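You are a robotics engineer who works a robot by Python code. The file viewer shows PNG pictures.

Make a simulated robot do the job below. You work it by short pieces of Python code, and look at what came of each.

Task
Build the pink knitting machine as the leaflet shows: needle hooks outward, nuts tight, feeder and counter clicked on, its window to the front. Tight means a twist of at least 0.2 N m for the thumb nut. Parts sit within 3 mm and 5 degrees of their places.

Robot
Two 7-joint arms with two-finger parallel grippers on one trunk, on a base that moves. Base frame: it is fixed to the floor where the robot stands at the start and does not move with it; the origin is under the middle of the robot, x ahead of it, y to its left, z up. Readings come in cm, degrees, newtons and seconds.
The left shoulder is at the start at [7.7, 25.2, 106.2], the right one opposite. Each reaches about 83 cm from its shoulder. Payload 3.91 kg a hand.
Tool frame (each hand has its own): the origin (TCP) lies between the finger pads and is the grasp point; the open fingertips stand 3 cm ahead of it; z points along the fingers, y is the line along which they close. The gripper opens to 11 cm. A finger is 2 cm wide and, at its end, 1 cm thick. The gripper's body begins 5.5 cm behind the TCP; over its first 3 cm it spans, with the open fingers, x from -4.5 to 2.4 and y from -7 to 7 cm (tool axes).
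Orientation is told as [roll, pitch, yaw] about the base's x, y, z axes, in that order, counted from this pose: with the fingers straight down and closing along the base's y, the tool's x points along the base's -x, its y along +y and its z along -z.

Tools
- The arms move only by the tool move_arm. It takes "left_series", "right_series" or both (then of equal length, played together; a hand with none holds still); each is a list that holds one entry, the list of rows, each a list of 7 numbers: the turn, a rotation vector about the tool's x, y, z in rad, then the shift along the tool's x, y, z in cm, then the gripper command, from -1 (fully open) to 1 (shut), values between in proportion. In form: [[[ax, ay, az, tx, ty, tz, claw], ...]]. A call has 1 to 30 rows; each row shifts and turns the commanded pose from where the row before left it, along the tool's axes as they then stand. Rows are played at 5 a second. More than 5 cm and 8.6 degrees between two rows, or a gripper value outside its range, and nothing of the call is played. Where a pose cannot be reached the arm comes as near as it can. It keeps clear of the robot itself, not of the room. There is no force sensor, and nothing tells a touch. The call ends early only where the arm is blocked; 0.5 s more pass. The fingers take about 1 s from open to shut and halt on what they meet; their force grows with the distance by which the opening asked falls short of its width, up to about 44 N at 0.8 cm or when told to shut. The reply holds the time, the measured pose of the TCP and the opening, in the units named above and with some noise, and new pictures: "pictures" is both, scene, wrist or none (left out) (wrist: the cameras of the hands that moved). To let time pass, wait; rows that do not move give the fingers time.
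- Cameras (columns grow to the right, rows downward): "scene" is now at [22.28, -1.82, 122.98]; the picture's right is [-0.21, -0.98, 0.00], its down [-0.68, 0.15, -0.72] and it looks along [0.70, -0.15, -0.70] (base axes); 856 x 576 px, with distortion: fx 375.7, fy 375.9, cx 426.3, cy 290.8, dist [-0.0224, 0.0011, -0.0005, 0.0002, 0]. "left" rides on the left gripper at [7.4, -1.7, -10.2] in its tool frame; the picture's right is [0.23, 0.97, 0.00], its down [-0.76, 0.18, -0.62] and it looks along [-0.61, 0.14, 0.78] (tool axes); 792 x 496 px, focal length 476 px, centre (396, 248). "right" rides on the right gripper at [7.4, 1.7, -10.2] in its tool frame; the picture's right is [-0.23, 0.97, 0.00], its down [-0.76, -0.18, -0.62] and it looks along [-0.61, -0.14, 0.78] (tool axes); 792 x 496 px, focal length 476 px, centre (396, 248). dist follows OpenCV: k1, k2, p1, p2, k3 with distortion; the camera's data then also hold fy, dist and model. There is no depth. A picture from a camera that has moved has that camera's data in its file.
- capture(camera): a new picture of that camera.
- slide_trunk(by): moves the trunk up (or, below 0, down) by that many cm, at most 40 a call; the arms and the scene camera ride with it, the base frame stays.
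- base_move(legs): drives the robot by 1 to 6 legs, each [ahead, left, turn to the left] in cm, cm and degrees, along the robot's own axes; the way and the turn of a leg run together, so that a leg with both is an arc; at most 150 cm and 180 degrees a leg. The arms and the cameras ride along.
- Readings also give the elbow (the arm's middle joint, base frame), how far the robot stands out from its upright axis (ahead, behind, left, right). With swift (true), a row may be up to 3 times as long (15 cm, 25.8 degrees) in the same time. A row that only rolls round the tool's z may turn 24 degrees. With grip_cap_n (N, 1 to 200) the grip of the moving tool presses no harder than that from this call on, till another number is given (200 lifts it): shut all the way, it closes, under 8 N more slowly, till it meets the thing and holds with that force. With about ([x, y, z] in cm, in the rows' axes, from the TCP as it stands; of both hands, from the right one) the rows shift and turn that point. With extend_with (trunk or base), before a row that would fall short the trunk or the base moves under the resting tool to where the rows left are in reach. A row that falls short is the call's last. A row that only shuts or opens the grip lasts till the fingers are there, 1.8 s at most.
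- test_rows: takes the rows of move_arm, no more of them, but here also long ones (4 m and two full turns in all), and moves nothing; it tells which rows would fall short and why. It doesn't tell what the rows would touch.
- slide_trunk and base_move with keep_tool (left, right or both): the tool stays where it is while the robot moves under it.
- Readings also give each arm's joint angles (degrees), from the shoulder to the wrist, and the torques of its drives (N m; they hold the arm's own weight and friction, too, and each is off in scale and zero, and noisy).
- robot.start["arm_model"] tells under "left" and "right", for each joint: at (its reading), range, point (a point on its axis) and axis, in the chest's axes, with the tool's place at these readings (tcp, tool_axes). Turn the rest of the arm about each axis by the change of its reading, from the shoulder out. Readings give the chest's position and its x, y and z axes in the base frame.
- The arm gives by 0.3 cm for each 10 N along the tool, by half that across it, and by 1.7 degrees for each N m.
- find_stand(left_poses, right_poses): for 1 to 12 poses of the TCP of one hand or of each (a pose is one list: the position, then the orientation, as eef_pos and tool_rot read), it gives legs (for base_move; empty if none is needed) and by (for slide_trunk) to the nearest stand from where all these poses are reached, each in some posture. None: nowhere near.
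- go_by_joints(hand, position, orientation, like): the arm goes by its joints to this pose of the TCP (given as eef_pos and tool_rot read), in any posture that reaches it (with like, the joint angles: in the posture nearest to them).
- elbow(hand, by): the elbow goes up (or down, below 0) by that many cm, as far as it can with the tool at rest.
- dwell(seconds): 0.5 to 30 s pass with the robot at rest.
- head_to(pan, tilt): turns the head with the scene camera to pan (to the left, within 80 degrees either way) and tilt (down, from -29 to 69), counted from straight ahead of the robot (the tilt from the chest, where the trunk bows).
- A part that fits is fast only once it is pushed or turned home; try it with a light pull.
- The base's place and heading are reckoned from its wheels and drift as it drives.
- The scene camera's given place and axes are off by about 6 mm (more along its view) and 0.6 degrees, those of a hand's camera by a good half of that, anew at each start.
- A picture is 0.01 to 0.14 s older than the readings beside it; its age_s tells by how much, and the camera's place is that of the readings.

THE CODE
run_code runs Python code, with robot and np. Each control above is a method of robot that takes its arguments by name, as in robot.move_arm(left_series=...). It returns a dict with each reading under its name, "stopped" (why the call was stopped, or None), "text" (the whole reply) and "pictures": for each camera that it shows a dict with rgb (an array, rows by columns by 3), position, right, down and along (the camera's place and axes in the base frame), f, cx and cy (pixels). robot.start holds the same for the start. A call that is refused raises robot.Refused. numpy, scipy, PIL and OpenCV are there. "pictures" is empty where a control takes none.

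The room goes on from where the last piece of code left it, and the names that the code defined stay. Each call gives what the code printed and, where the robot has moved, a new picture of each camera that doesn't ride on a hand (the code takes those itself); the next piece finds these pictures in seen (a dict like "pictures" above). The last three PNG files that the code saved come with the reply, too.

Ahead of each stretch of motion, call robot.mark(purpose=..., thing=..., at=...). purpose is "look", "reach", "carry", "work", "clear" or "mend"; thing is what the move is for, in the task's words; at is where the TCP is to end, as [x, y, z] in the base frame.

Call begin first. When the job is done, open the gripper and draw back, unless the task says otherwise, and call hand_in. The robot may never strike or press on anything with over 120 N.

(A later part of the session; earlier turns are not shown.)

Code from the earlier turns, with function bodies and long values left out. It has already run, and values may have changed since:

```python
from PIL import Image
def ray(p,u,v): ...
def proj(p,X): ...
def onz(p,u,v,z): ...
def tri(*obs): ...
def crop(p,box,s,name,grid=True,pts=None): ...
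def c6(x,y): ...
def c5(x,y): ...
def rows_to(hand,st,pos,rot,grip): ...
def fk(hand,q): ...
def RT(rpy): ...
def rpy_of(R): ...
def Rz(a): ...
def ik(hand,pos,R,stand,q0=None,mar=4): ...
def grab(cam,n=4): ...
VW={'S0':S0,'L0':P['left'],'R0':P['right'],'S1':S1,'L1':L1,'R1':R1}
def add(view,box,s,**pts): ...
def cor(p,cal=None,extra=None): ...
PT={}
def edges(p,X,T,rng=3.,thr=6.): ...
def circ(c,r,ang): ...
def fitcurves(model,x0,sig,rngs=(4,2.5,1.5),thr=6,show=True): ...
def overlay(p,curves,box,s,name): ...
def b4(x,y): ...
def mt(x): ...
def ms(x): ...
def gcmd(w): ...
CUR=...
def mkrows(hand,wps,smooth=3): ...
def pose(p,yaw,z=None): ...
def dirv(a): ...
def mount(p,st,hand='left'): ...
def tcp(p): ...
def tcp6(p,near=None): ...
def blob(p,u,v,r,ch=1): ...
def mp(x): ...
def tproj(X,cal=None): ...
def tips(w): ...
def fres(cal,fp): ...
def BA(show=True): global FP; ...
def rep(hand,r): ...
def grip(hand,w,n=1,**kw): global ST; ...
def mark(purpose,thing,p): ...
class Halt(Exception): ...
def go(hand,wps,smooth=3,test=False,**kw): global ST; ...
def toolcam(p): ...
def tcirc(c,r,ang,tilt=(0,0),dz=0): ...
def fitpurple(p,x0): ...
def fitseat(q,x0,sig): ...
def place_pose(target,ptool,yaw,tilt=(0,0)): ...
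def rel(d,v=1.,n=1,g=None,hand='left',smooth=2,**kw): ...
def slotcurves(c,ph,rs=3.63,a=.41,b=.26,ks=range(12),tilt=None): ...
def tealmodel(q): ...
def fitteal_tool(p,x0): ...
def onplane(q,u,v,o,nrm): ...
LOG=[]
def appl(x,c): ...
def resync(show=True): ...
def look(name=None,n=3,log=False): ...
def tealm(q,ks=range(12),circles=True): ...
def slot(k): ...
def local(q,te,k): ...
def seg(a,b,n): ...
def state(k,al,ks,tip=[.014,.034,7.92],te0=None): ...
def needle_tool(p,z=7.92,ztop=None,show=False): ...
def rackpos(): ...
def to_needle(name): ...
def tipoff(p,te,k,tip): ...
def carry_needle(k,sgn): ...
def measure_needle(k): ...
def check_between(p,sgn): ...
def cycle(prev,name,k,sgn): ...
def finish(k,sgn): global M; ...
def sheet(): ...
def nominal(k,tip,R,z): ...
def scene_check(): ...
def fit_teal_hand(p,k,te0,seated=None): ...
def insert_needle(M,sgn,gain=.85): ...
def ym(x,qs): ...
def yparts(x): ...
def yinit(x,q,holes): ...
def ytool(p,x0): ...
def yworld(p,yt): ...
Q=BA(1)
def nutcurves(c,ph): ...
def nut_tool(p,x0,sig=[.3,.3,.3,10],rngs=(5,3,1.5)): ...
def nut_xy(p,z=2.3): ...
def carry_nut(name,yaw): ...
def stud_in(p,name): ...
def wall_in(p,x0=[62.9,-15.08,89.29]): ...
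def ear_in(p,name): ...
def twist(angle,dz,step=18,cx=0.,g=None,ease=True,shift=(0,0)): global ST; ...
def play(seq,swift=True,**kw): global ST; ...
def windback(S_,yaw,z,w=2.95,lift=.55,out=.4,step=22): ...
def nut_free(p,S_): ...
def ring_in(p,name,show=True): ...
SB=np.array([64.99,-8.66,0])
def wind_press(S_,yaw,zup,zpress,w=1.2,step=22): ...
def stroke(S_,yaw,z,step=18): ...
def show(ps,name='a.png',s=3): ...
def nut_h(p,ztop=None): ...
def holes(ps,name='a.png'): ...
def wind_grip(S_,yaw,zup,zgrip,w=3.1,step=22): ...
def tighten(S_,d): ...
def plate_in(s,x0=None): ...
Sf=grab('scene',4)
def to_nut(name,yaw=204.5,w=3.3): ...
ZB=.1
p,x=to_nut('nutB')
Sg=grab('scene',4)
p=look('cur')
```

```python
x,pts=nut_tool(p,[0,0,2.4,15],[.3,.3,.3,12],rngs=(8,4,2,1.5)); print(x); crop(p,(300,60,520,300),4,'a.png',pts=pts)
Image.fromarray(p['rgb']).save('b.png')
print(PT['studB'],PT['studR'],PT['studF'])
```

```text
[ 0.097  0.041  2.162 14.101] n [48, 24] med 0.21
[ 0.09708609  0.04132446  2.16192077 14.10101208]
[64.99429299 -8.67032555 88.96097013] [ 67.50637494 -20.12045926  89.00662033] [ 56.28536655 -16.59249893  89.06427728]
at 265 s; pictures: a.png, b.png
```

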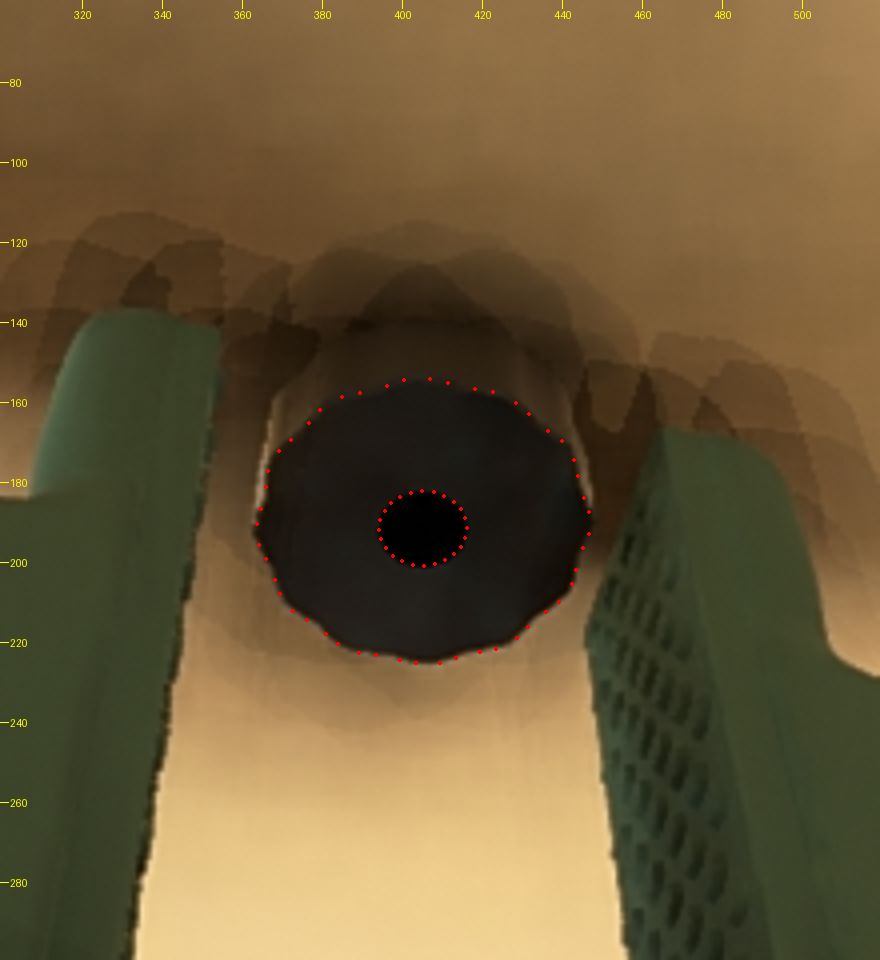

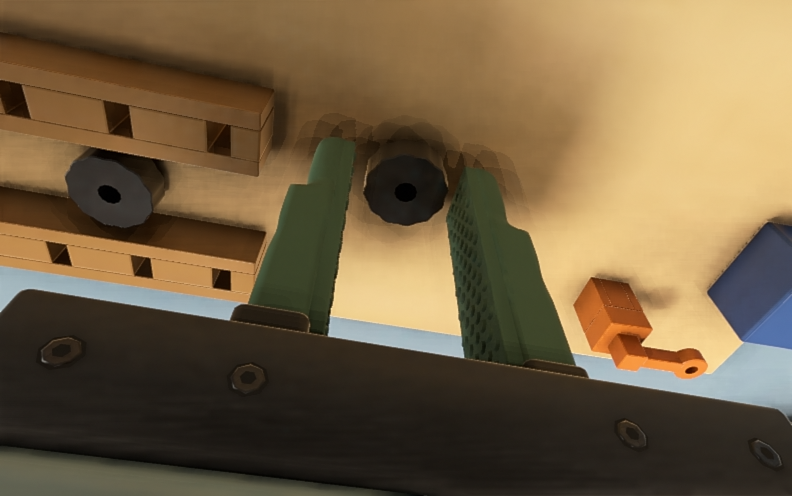

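```python
VW['Lnb']=p
rel([0,0,.09],v=1,smooth=1)
grip('left',0,grip_cap_n=25)
p=look(); X=nut_xy(p,2.4); x,pts=nut_tool(p,[0,0,2.4,15],[.3,.3,.3,12],rngs=(8,4,2,1.5)); print(x); crop(p,(300,60,520,300),4,'a.png',pts=pts)
```

```text
t=265.6 left [83.01, -0.09, 84.63] [0.0, -0.2, -155.8] w 3.2 q [121.5, 51.6, -98.4, 96.2, -90.3, 82.1, 94.8] tq [17.69, 0.59, 8.33, 0.45, 0.0, 0.09, -0.02] 
t=266.5 left [83.0, -0.09, 84.64] [0.0, -0.2, -155.8] w 2.5 q [121.5, 51.6, -98.4, 96.3, -90.3, 82.1, 94.8] tq [17.34, 0.21, 8.26, 0.19, -0.06, 0.02, -0.01] 
true [83.06, -0.15, 84.61, -0.01, -0.27, 204.19] err [0.05, -0.01, -0.27, -0.01, -0.27, -0.31]
[ 6.0000e-03 -2.0000e-02  2.3860e+00  1.4555e+01] n [47, 24] med 0.26
nut in tool [-2.0e-03 -1.8e-02  2.4e+00]
[ 4.0000e-03 -2.0000e-02  2.3880e+00  1.4474e+01] n [47, 24] med 0.24
[ 4.46554428e-03 -2.00802618e-02  2.38836963e+00  1.44744566e+01]
at 267 s; pictures: scene, a.png
```

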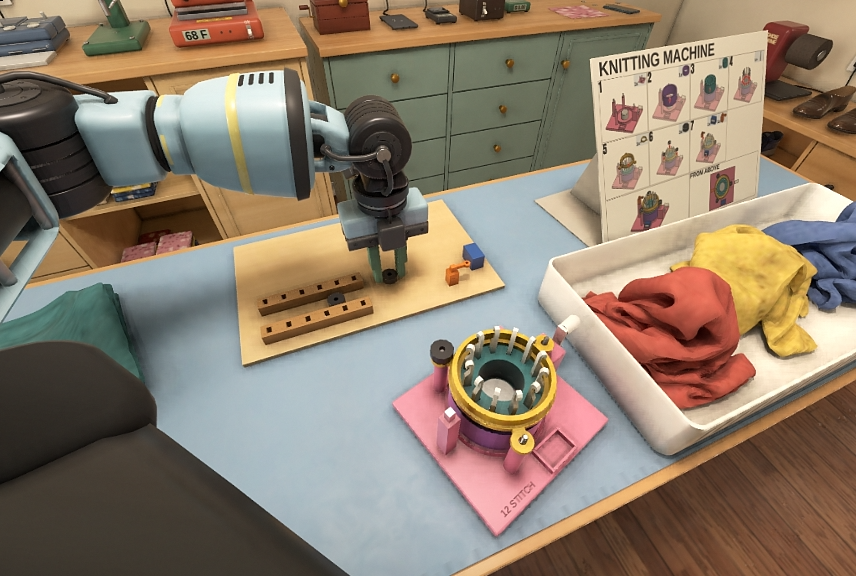

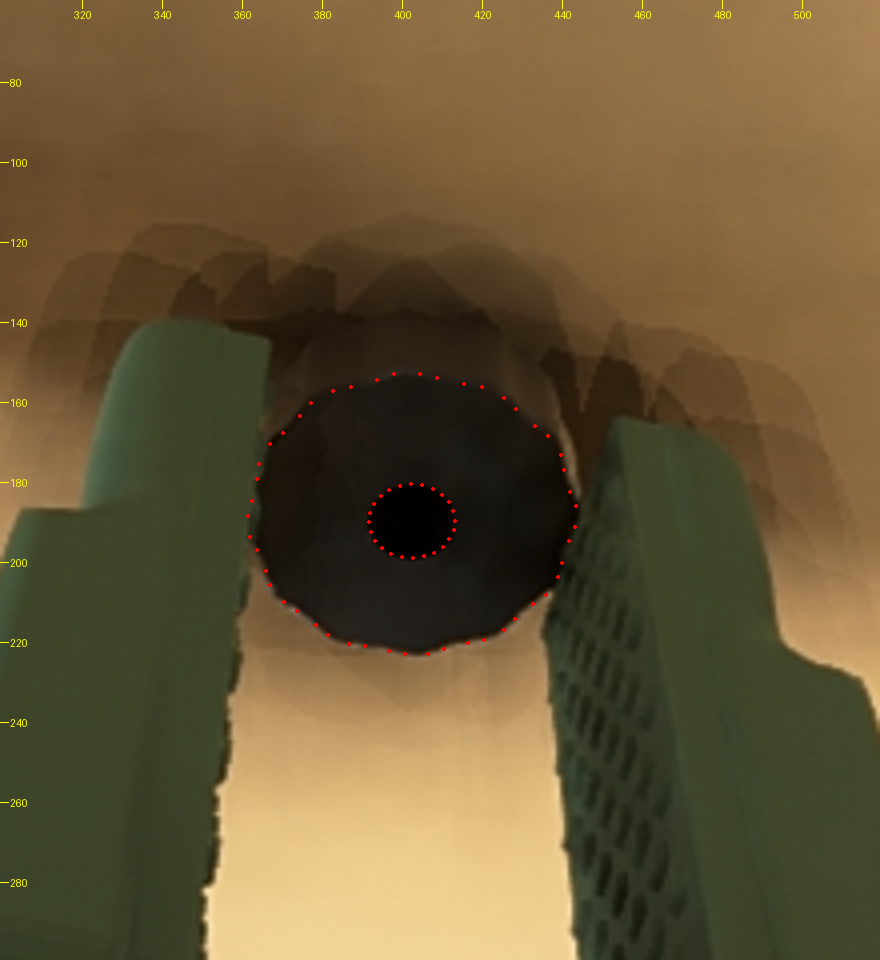

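```python
p=carry_nut('studR',232); X=nut_xy(p,2.4); s=stud_in(p,'studR'); print(s, tcp(p)[0], CUR['left']['pose']); Image.fromarray(p['rgb']).save('b.png')
```

```text
t=269.6 left [67.46, -20.16, 95.48] [0.1, -0.2, -128.0] w 2.5 q [133.7, 21.6, -92.3, 98.4, -78.6, 90.1, 154.7] tq [18.29, -0.12, 7.98, -1.32, -0.08, -0.04, -0.06] 
true [67.54, -20.01, 95.42, 0.24, -0.39, 232.12] err [0.04, 0.11, -0.21, 0.24, -0.39, 0.12]
[ 0.022 -0.022  2.356 14.095] n [46, 24] med 0.31
nut in tool [-0.005 -0.015  2.4  ]
[ 67.455 -20.029  87.977] n [33, 8] med 0.32
[ 67.45488352 -20.02948249  87.97726022] [ 67.54365097 -20.01349442  95.41726752] [ 67.50637494 -20.12045926  95.63         0.           0.
 232.        ]
at 270 s; pictures: scene, a.png, b.png
```

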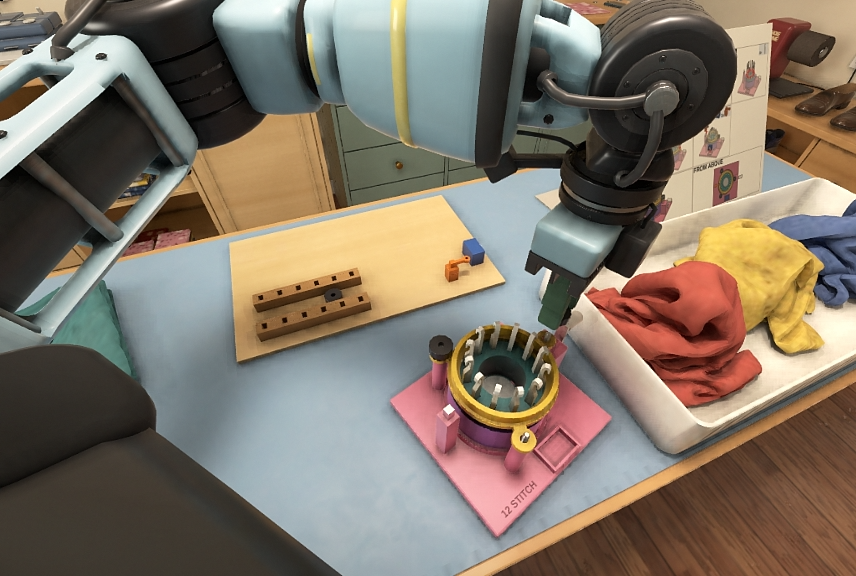

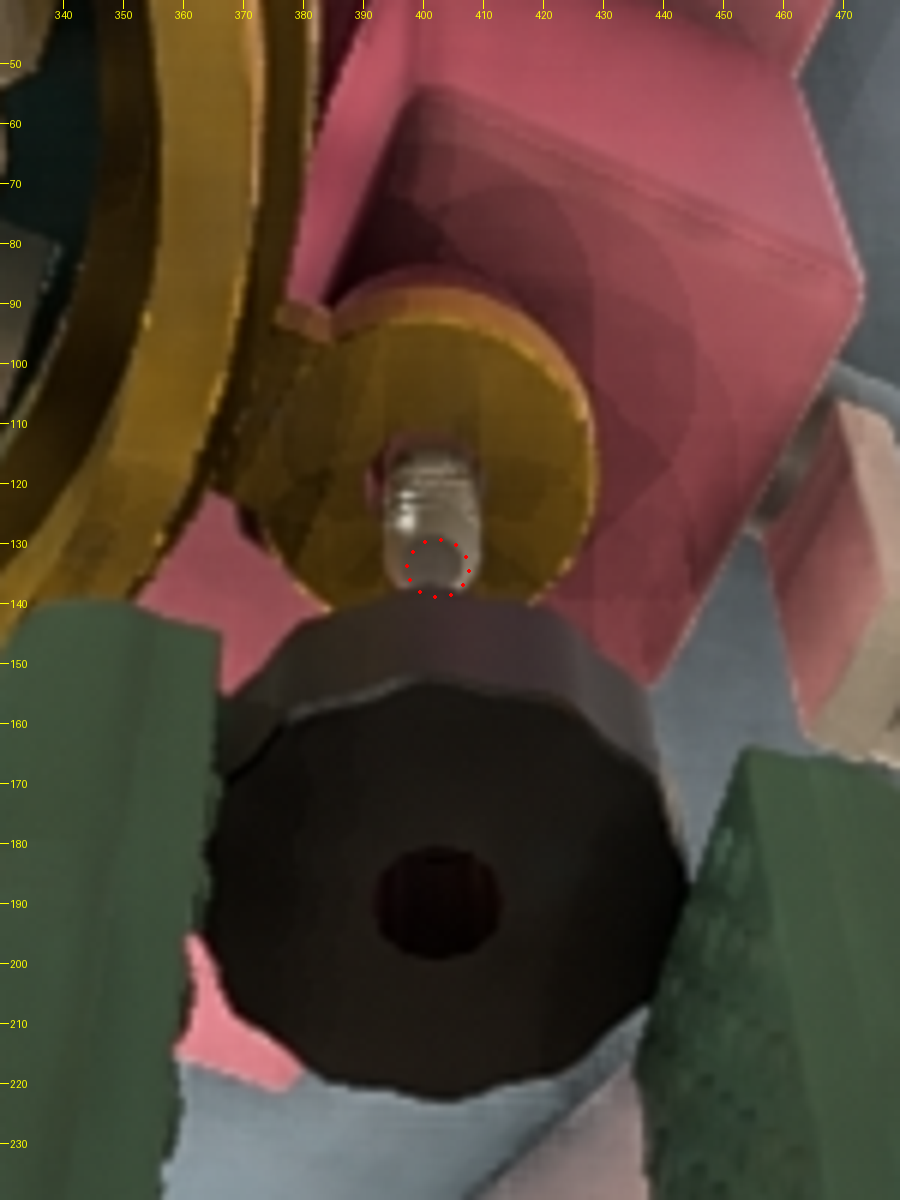

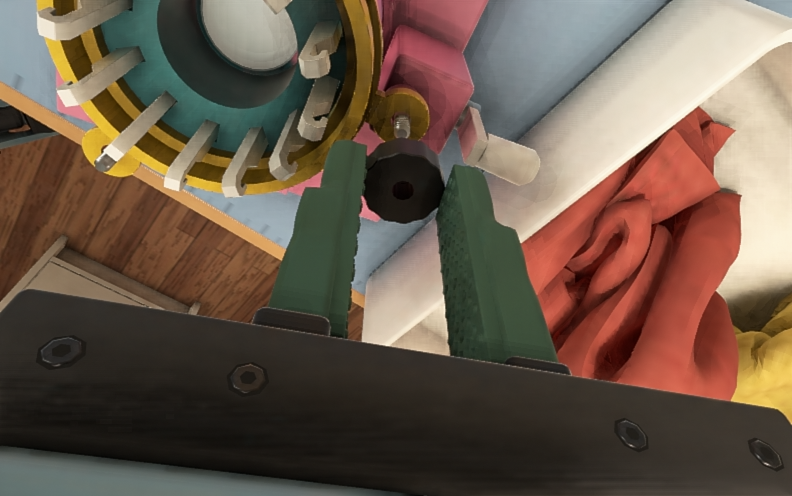

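```python
def studtip(p,uv,z=89.03):
    o,d=ray(cor(p),*uv); S=o+d*(z-o[2])/d[2]; t,R=tcp(p); print('tip',S.round(3),'in tool',(R.T@(S-t)).round(3)); return S
a=np.clip((p['rgb'][100:150,378:428]/255.)**.7*400-30,0,255).astype(np.uint8)
q=dict(p); q['rgb']=np.clip((p['rgb']/255.)**.7*400-30,0,255).astype(np.uint8)
crop(q,(378,100,428,150),18,'a.png')
t,R=tcp(p); print('nut bottom',t+R@[X[0],X[1],3.8])
studtip(p,(401.6,133.5))
```

```text
nut bottom [ 67.52526156 -20.03800097  91.61735801]
tip [ 67.488 -20.079  89.03 ] in tool [-0.042 -0.03   6.388]
at 270 s; pictures: a.png
```

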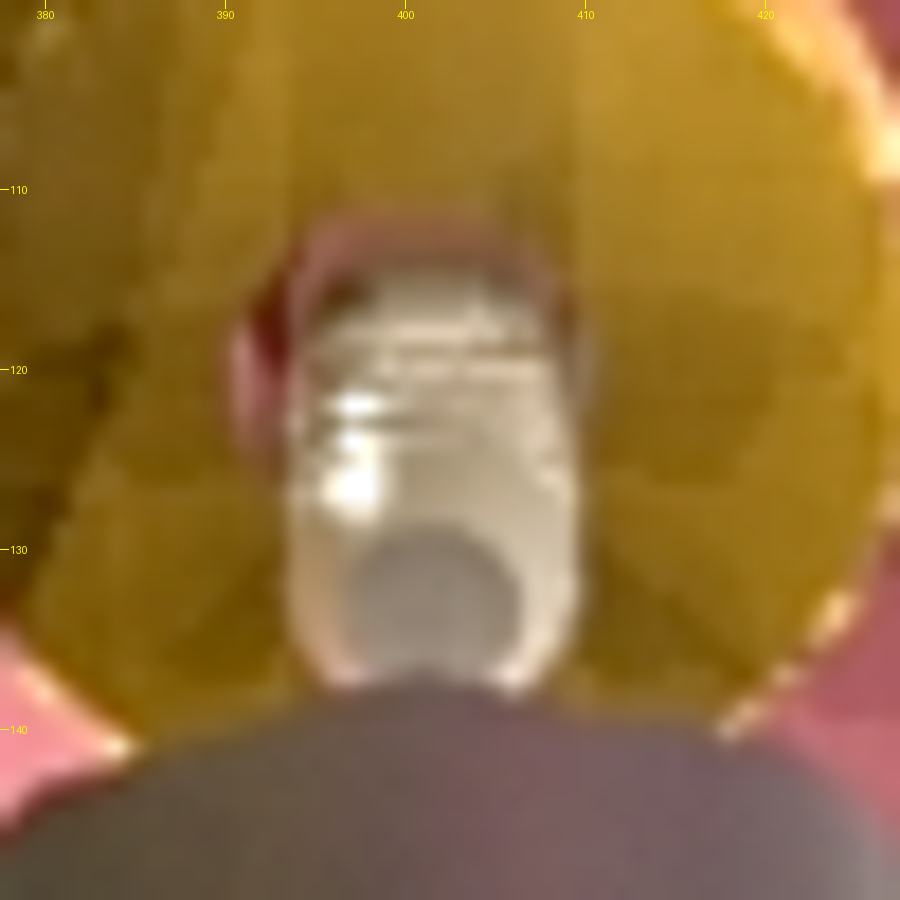

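```python
SR=CUR['left']['pose'][:3]+[-.04,-.04,0]
go('left',[(pose(SR,232,93.5),None,1.0),(pose(SR,232,92.72),None,.3)],smooth=2)
p=look(log=True); x,pts=nut_tool(p,[0,0,2.4,15],[.3,.3,.3,12],rngs=(8,4,2,1.5)); crop(p,(300,60,520,300),4,'a.png',pts=pts)
```

```text
t=271.1 left [67.43, -20.12, 92.63] [0.0, -0.2, -128.0] w 2.5 q [131.1, 21.7, -94.0, 99.3, -81.4, 87.8, 155.3] tq [18.64, 0.67, 8.31, -0.57, -0.06, -0.03, 0.0] 
true [67.6, -20.06, 92.42, 0.17, -0.32, 232.1] err [0.13, 0.1, -0.3, 0.17, -0.32, 0.1]
[ 0.053 -0.027  2.331 14.118] n [46, 20] med 0.27
at 271 s; pictures: scene, a.png
```

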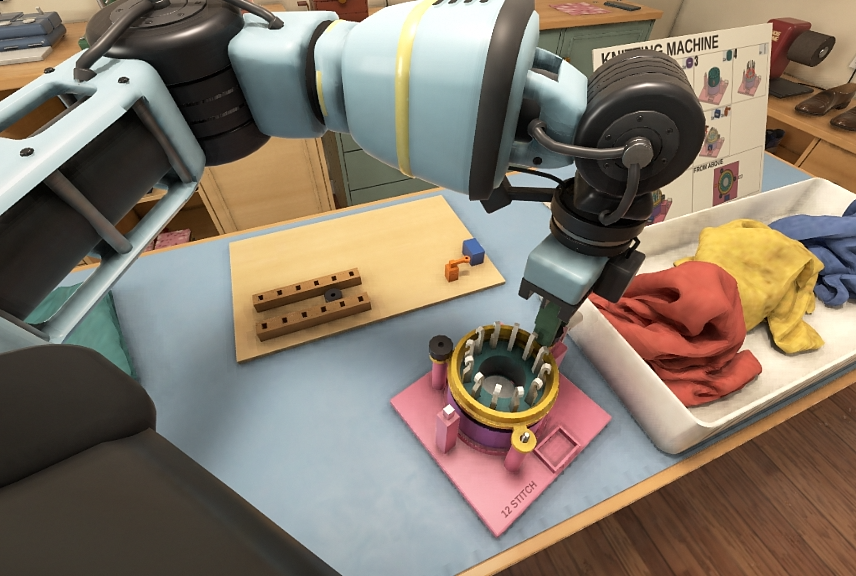

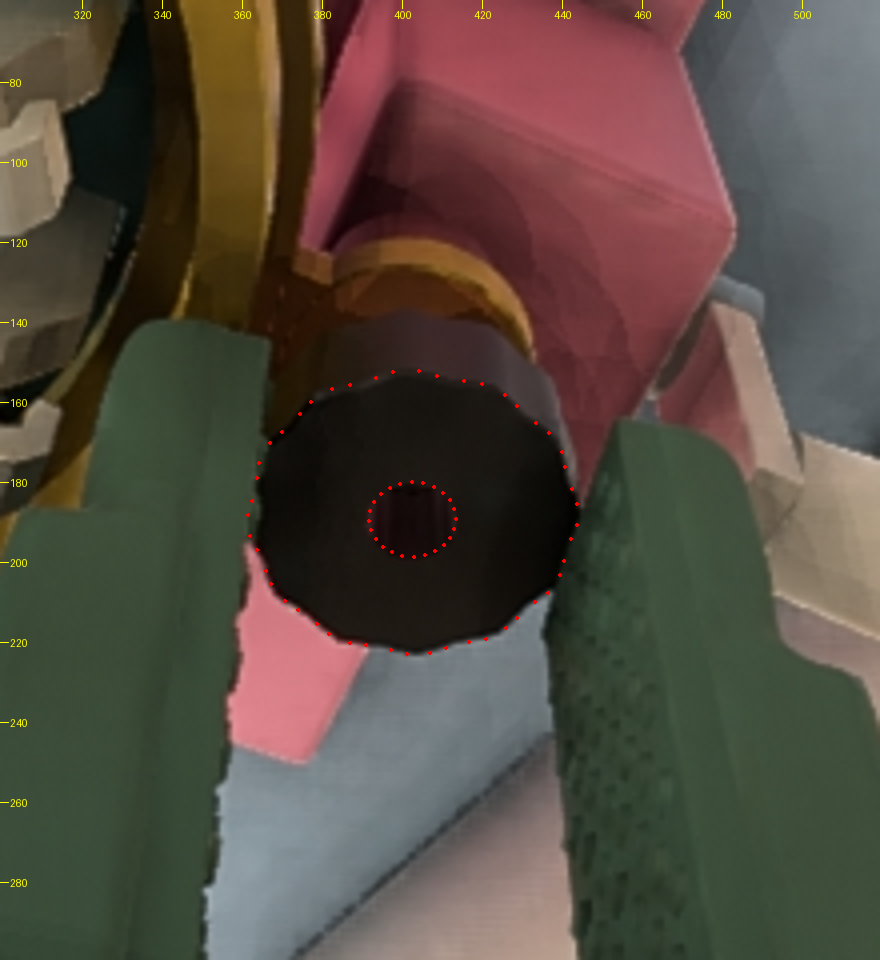

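```python
def ear_z(p,z0=4.4,xy=(0,0),span=60):
    q=toolcam(p)
    x=fitcurves(lambda x:[(q,*circ(x,1.07,np.arange(-span,span+1,5.)))],[xy[0],xy[1],z0],[.01,.1,.3],rngs=(3,2,1.5),thr=3)
    return x,proj(q,circ(x,1.07,np.arange(-span,span+1,10.))[0])
x,pts=ear_z(p,4.4,(-.01,0),45); crop(p,(350,90,460,200),8,'a.png',pts=pts)
print(LOG[-12:])
```

```text
[-0.01  -0.039  4.528] n [17] med 0.47
[[array([ 7.58184769e+01,  1.67996439e+01,  8.86900304e+01,  2.09186449e-02,
       -1.19189958e-01,  1.15508588e+02]), array([ 7.58623712e+01,  1.68077647e+01,  8.86097777e+01,  9.86023119e-02,
       -1.30420885e-01,  1.15466062e+02])], [array([ 6.36798240e+01, -1.86628626e+01,  9.61139170e+01, -1.10968720e-01,
       -4.82678064e-02,  1.91955558e+02]), array([ 6.36723979e+01, -1.85992216e+01,  9.62398092e+01, -5.38114882e-02,
       -1.10387866e-02,  1.91778389e+02])], [array([ 95.52,  -4.63,  87.3 ,   0.  ,   0.  , 115.4 ]), array([ 9.55737830e+01, -4.71066357e+00,  8.73739191e+01, -1.04398683e-01,
       -5.46643359e-02,  1.15244258e+02])], [array([ 95.35603906,  -4.5336639 ,  84.36      ,   0.        ,
         0.        , 115.4       ]), array([ 9.55068270e+01, -4.54559070e+00,  8.42834385e+01, -1.76876206e-01,
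        8.79445677e-02,  1.15335743e+02])], [array([ 62.92, -15.1 ,  95.9 ,   0.  ,   0.  ,  72.2 ]), array([ 6.29456224e+01, -1.50884438e+01,  9.58883603e+01,  1.92452266e-02,
        1.72466738e-02,  7.22417013e+01])], [array([ 63.01685584, -15.08527797,  92.75      ,   0.        ,
         0.        ,  72.2       ]), array([ 6.30050145e+01, -1.51001081e+01,  9.26919044e+01, -7.81708708e-03,
       -9.42631053e-02,  7.23269534e+01])], [array([ 80.62944347,  -5.70028225,  88.        ,   0.        ,
         0.        , 205.5       ]), array([ 8.07829230e+01, -5.72891941e+00,  8.80141635e+01,  1.35552466e-01,
       -7.81792508e-02,  2.05459737e+02])], [array([ 80.60064771,  -5.76345694,  84.49      ,   0.        ,
         0.        , 204.5       ]), array([ 8.05724758e+01, -5.77914769e+00,  8.44701966e+01, -1.22731097e-01,
       -1.07591720e-01,  2.04401742e+02])], [array([ 64.99429299,  -8.67032555,  95.63      ,   0.        ,
         0.        , 228.        ]), array([ 6.50256424e+01, -8.63837046e+00,  9.54965021e+01,  8.90840052e-02,
        4.81073579e-02,  2.28098534e+02])], [array([ 8.30081505e+01, -1.40715343e-01,  8.47900000e+01,  0.00000000e+00,
        0.00000000e+00,  2.04500000e+02]), array([ 8.30671695e+01, -9.15692150e-02,  8.45682290e+01, -1.17686944e-01,
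       -3.23237025e-01,  2.04267472e+02])], [array([ 67.50637494, -20.12045926,  95.63      ,   0.        ,
         0.        , 232.        ]), array([ 67.54365097, -20.01349442,  95.41726752,   0.235117  ,
        -0.38785715, 232.12449808])], [array([ 67.46637494, -20.16045926,  92.72      ,   0.        ,
         0.        , 232.        ]), array([ 6.75985547e+01, -2.00648513e+01,  9.24161070e+01,  1.68872299e-01,
       -3.17473847e-01,  2.32096088e+02])]]
at 271 s; pictures: a.png
```

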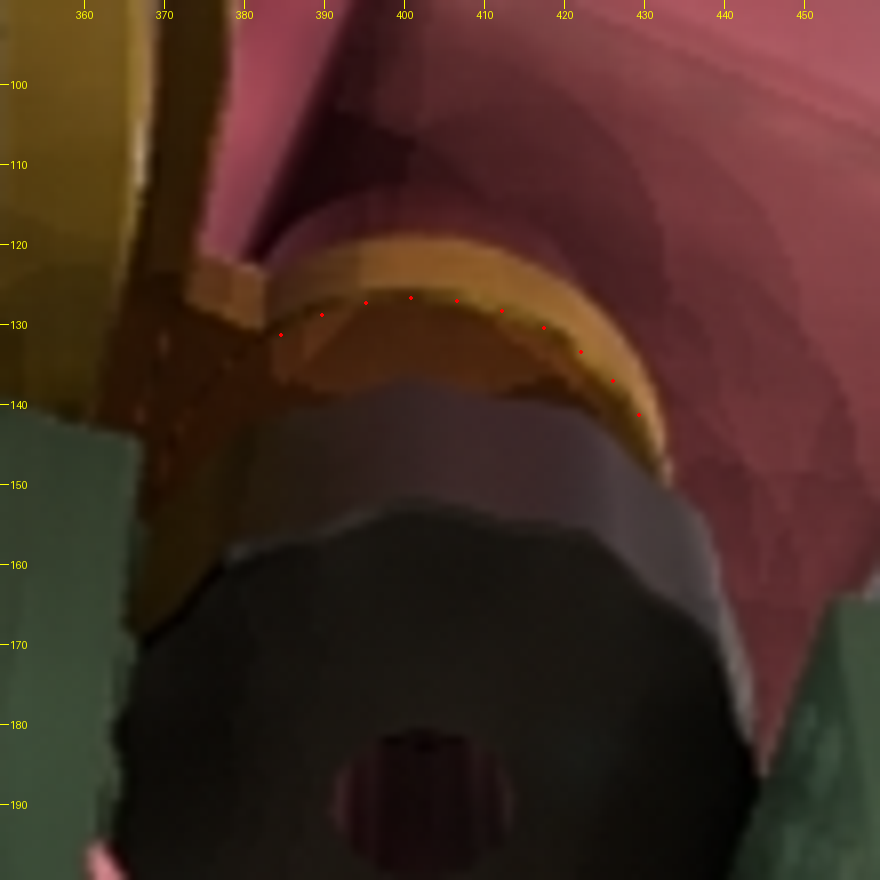

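```python
rel([0,0,-.24],v=.12,smooth=1)
p=look(log=True); x,pts=ear_z(p,4.3,(-.01,0),45); X=nut_xy(p,2.4); crop(p,(300,60,520,300),4,'a.png',pts=pts); P2=[p]
```

```text
t=271.7 left [67.54, -19.97, 92.47] [0.1, -0.2, -128.0] w 2.5 q [131.0, 21.8, -94.1, 99.4, -81.6, 87.7, 155.3] tq [17.22, -0.65, 7.75, -0.87, -0.02, -0.17, -0.03] 
true [67.57, -20.12, 92.35, 0.17, -0.23, 232.09] err [0.1, 0.04, -0.13, 0.17, -0.23, 0.09]
[-0.01  -0.072  4.387] n [18] med 0.15
[ 0.043 -0.024  2.346 13.805] n [46, 22] med 0.3
nut in tool [ 0.011 -0.016  2.4  ]
at 272 s; pictures: scene, a.png
```

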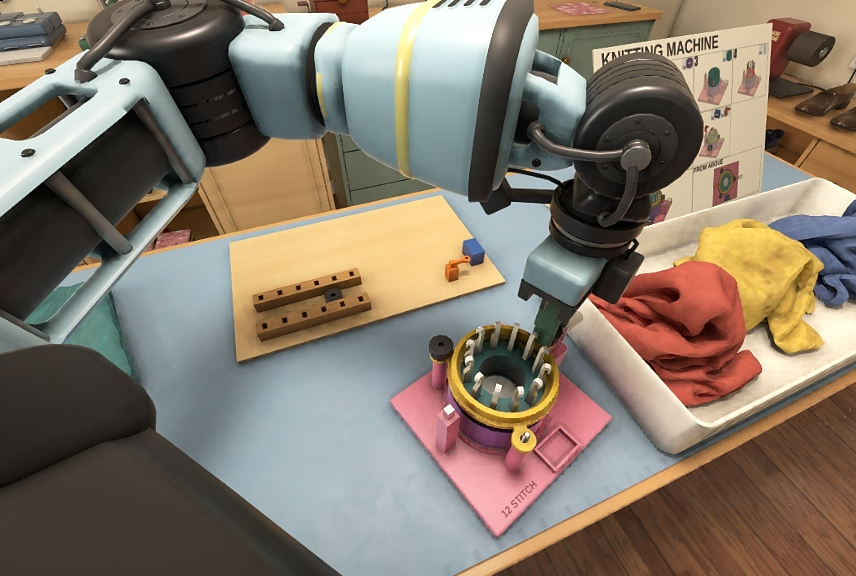

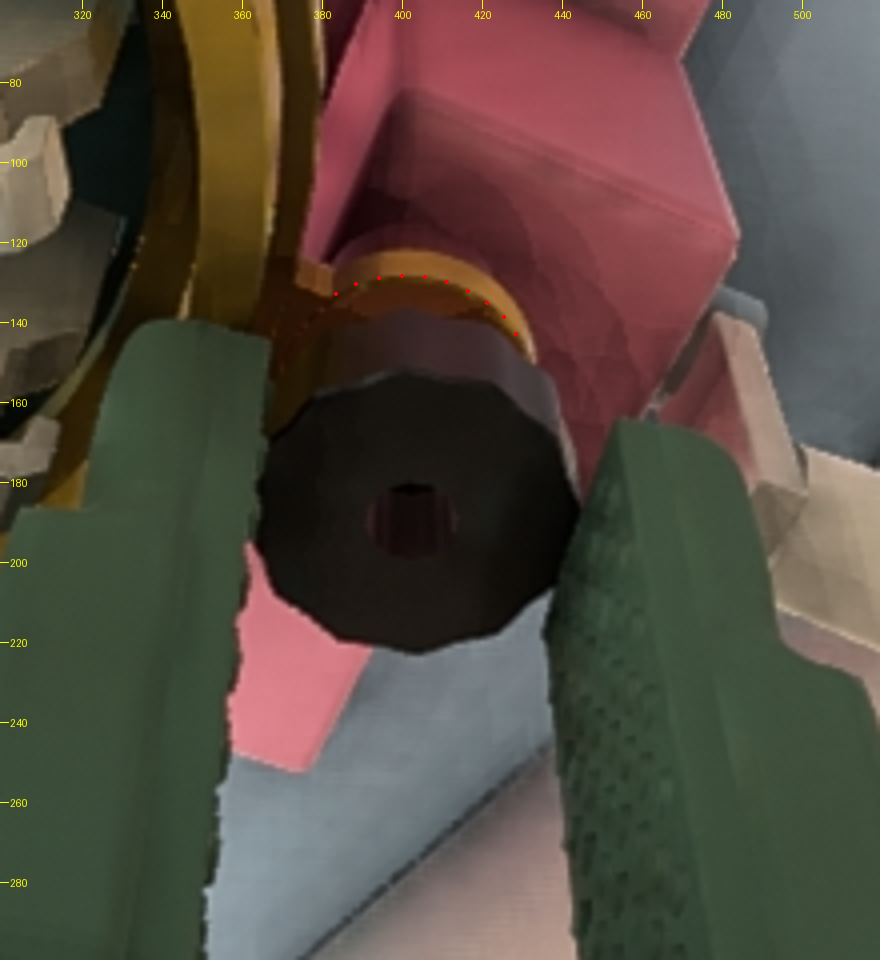

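```python
mark('work','thumb nut',pose(SR,0,92.1))
twist(320,.09,step=20)
p=look(log=True); X=nut_xy(p,2.4); P2.append(p); holes(P2); crop(p,(300,60,520,300),4,'b.png')
```

```text
t=275.5 left [67.48, -20.06, 92.4] [0.0, 0.1, -88.0] w 2.5 q [122.3, 21.3, -85.4, 98.9, -88.1, 95.0, -164.4] tq [16.42, -1.22, 7.11, 0.03, -0.16, -0.56, -0.06] 
true [67.5, -20.19, 92.29, -0.04, 0.11, -88.06] err [0.03, -0.03, -0.1, -0.04, 0.11, -0.06]
[ 0.115 -0.039  2.24  13.305] n [43, 21] med 0.32
nut in tool [ 0.02  -0.015  2.4  ]
at 275 s; pictures: scene, a.png, b.png
```

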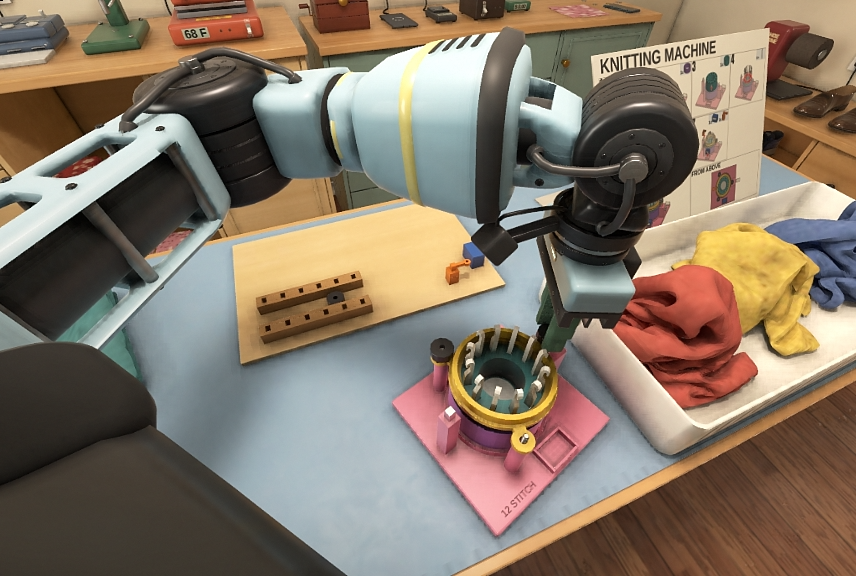

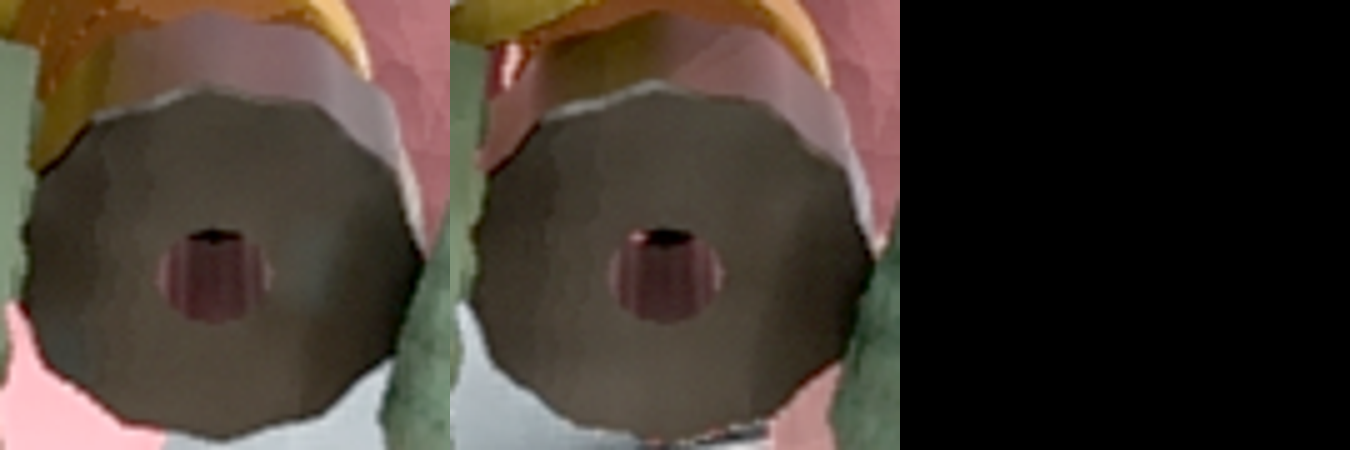

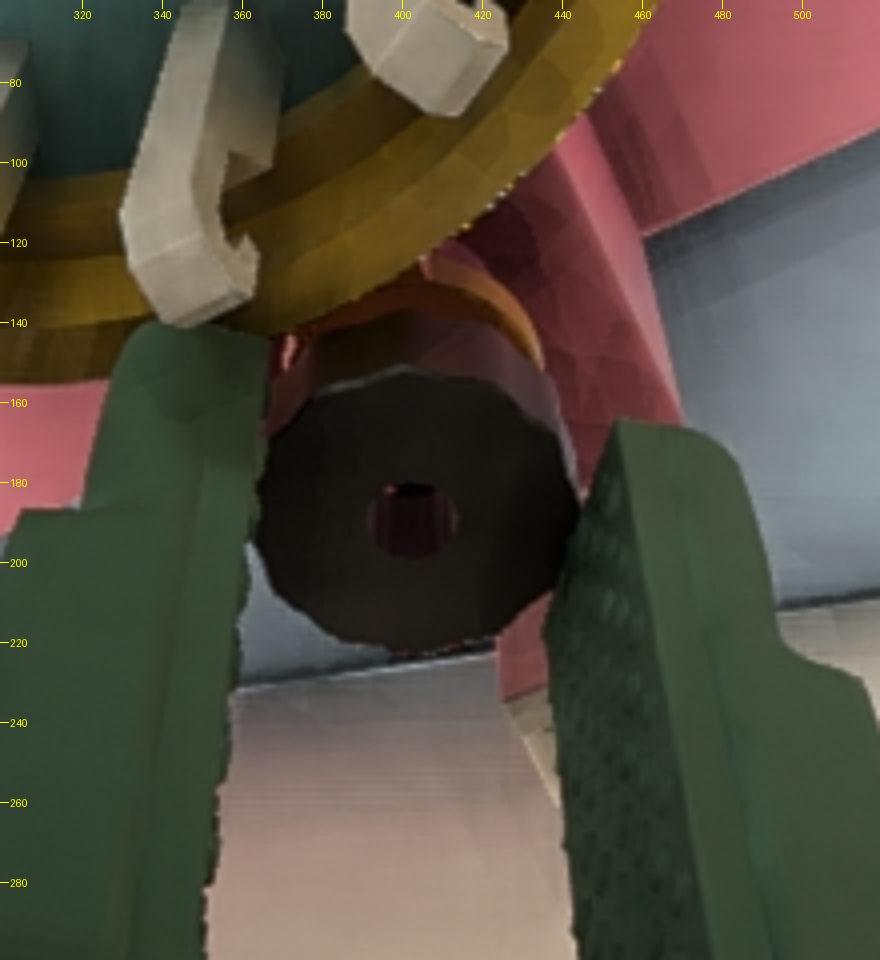

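```python
SR2=np.array([67.47,-20.12,0])
grip('left',2.95)
wind_press(SR2,236,93.15,92.42)
p=look(log=True); X=nut_xy(p,2.89); P2.append(p); show(P2[-1:],s=5)
```

```text
t=276.1 left [67.32, -20.16, 92.41] [-0.2, -0.3, -88.6] w 2.95 q [122.1, 21.6, -85.2, 99.3, -88.2, 94.5, -164.6] tq [17.3, 1.58, 7.35, -0.56, -0.47, 0.2, -0.08] 
t=281.3 left [67.41, -19.99, 92.67] [0.2, -0.1, -123.9] w 1.17 q [130.5, 21.5, -95.4, 99.2, -81.8, 86.6, 159.3] tq [13.07, 0.08, 3.97, 0.17, 0.02, 0.05, 0.0] 
true [67.34, -20.07, 92.6, 0.26, -0.15, 236.29] err [-0.13, 0.05, 0.18, 0.26, -0.15, 0.29]
[ 2.6800e-01 -1.2000e-02  2.4420e+00  2.3092e+01] n [20, 22] med 0.27
nut in tool [0.011 0.055 2.89 ]
at 281 s; pictures: scene, a.png
```

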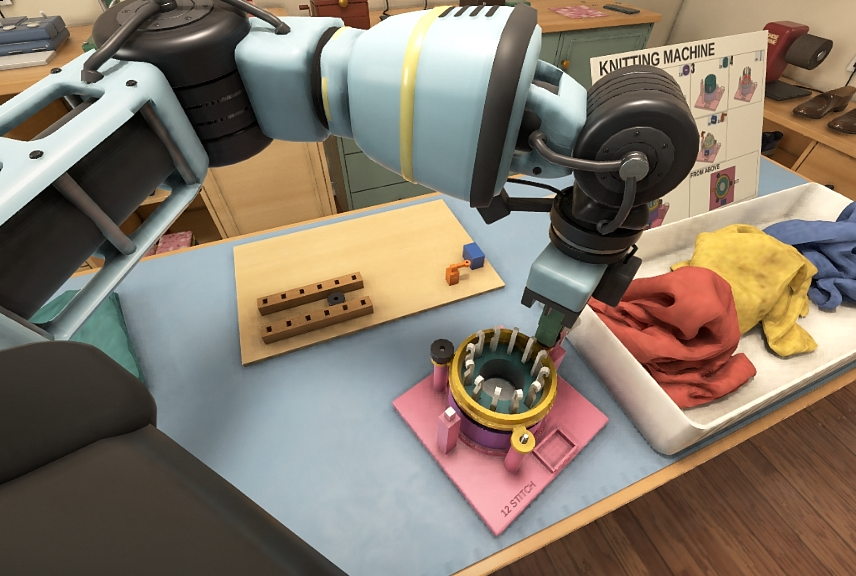

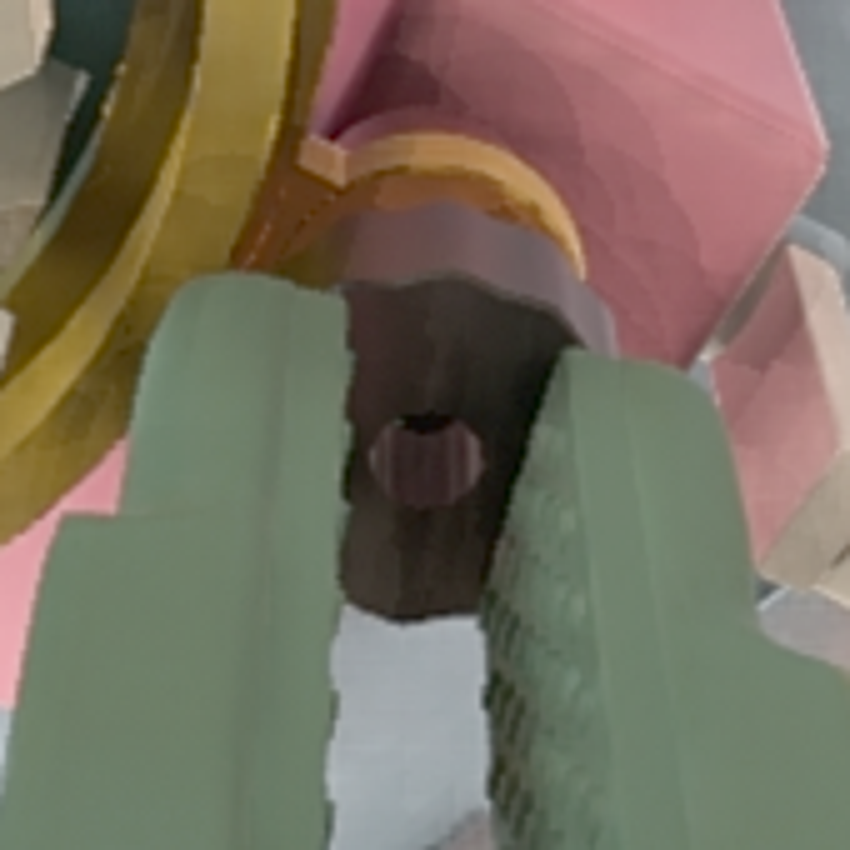

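```python
stroke(SR2,-89,92.30,step=20); p=look(); P2.append(p)
wind_press(SR2,236,93.1,92.30)
stroke(SR2,-89,92.21,step=20); p=look(); P2.append(p); holes(P2)
```

```text
t=285.3 left [67.52, -20.0, 92.76] [0.2, 0.0, -88.8] w 1.18 q [123.7, 21.5, -87.3, 98.9, -87.0, 93.3, -165.2] tq [12.9, -0.09, 4.55, 0.49, -0.11, -0.35, -0.05] 
true [67.52, -20.2, 92.71, 0.07, 0.04, -88.77] err [0.05, -0.08, 0.41, 0.07, 0.04, 0.23]
t=289.6 left [67.39, -19.95, 92.74] [0.2, 0.0, -123.8] w 1.23 q [130.0, 21.6, -96.0, 99.3, -82.1, 85.9, 159.1] tq [13.1, 0.33, 4.49, -0.74, -0.43, -0.25, -0.05] 
t=293.6 left [67.52, -20.01, 92.73] [0.0, -0.2, -88.8] w 1.22 q [122.2, 21.6, -87.8, 99.0, -88.0, 92.5, -165.4] tq [12.59, 0.55, 4.04, -0.05, -0.51, -0.28, -0.07] 
true [67.53, -20.12, 92.47, 0.07, -0.14, -88.92] err [0.06, -0.0, 0.26, 0.07, -0.14, 0.08]
at 294 s; pictures: scene, a.png
```

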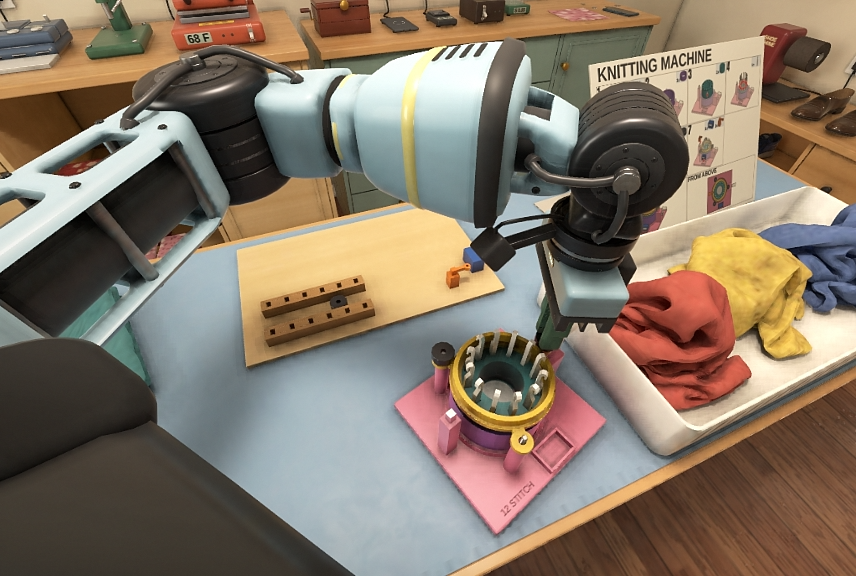

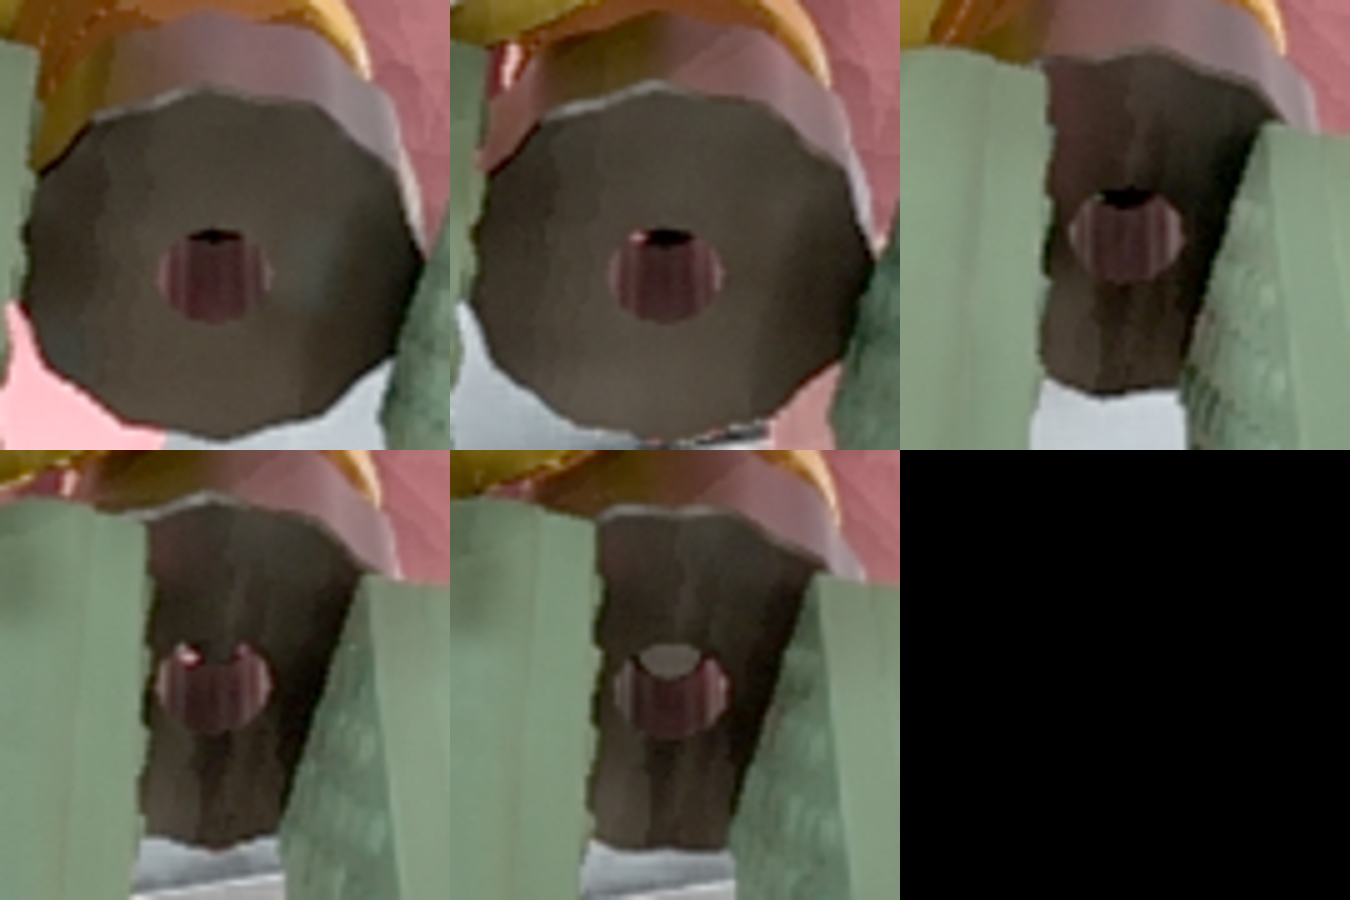

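```python
wind_press(SR2,236,93.05,92.22)
stroke(SR2,-89,92.14,step=20); p=look(); P2.append(p)
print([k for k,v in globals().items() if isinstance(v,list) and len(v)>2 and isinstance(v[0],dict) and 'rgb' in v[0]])
holes(P2)
```

```text
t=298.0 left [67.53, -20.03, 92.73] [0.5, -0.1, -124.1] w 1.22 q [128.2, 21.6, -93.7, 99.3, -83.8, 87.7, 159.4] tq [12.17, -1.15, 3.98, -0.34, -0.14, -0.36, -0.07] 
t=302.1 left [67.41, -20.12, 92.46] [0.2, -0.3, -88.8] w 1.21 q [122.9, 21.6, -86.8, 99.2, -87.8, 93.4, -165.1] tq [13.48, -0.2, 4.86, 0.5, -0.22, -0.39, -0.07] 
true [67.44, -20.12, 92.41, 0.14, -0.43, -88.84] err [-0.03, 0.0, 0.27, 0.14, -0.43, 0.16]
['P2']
at 302 s; pictures: scene, a.png
```

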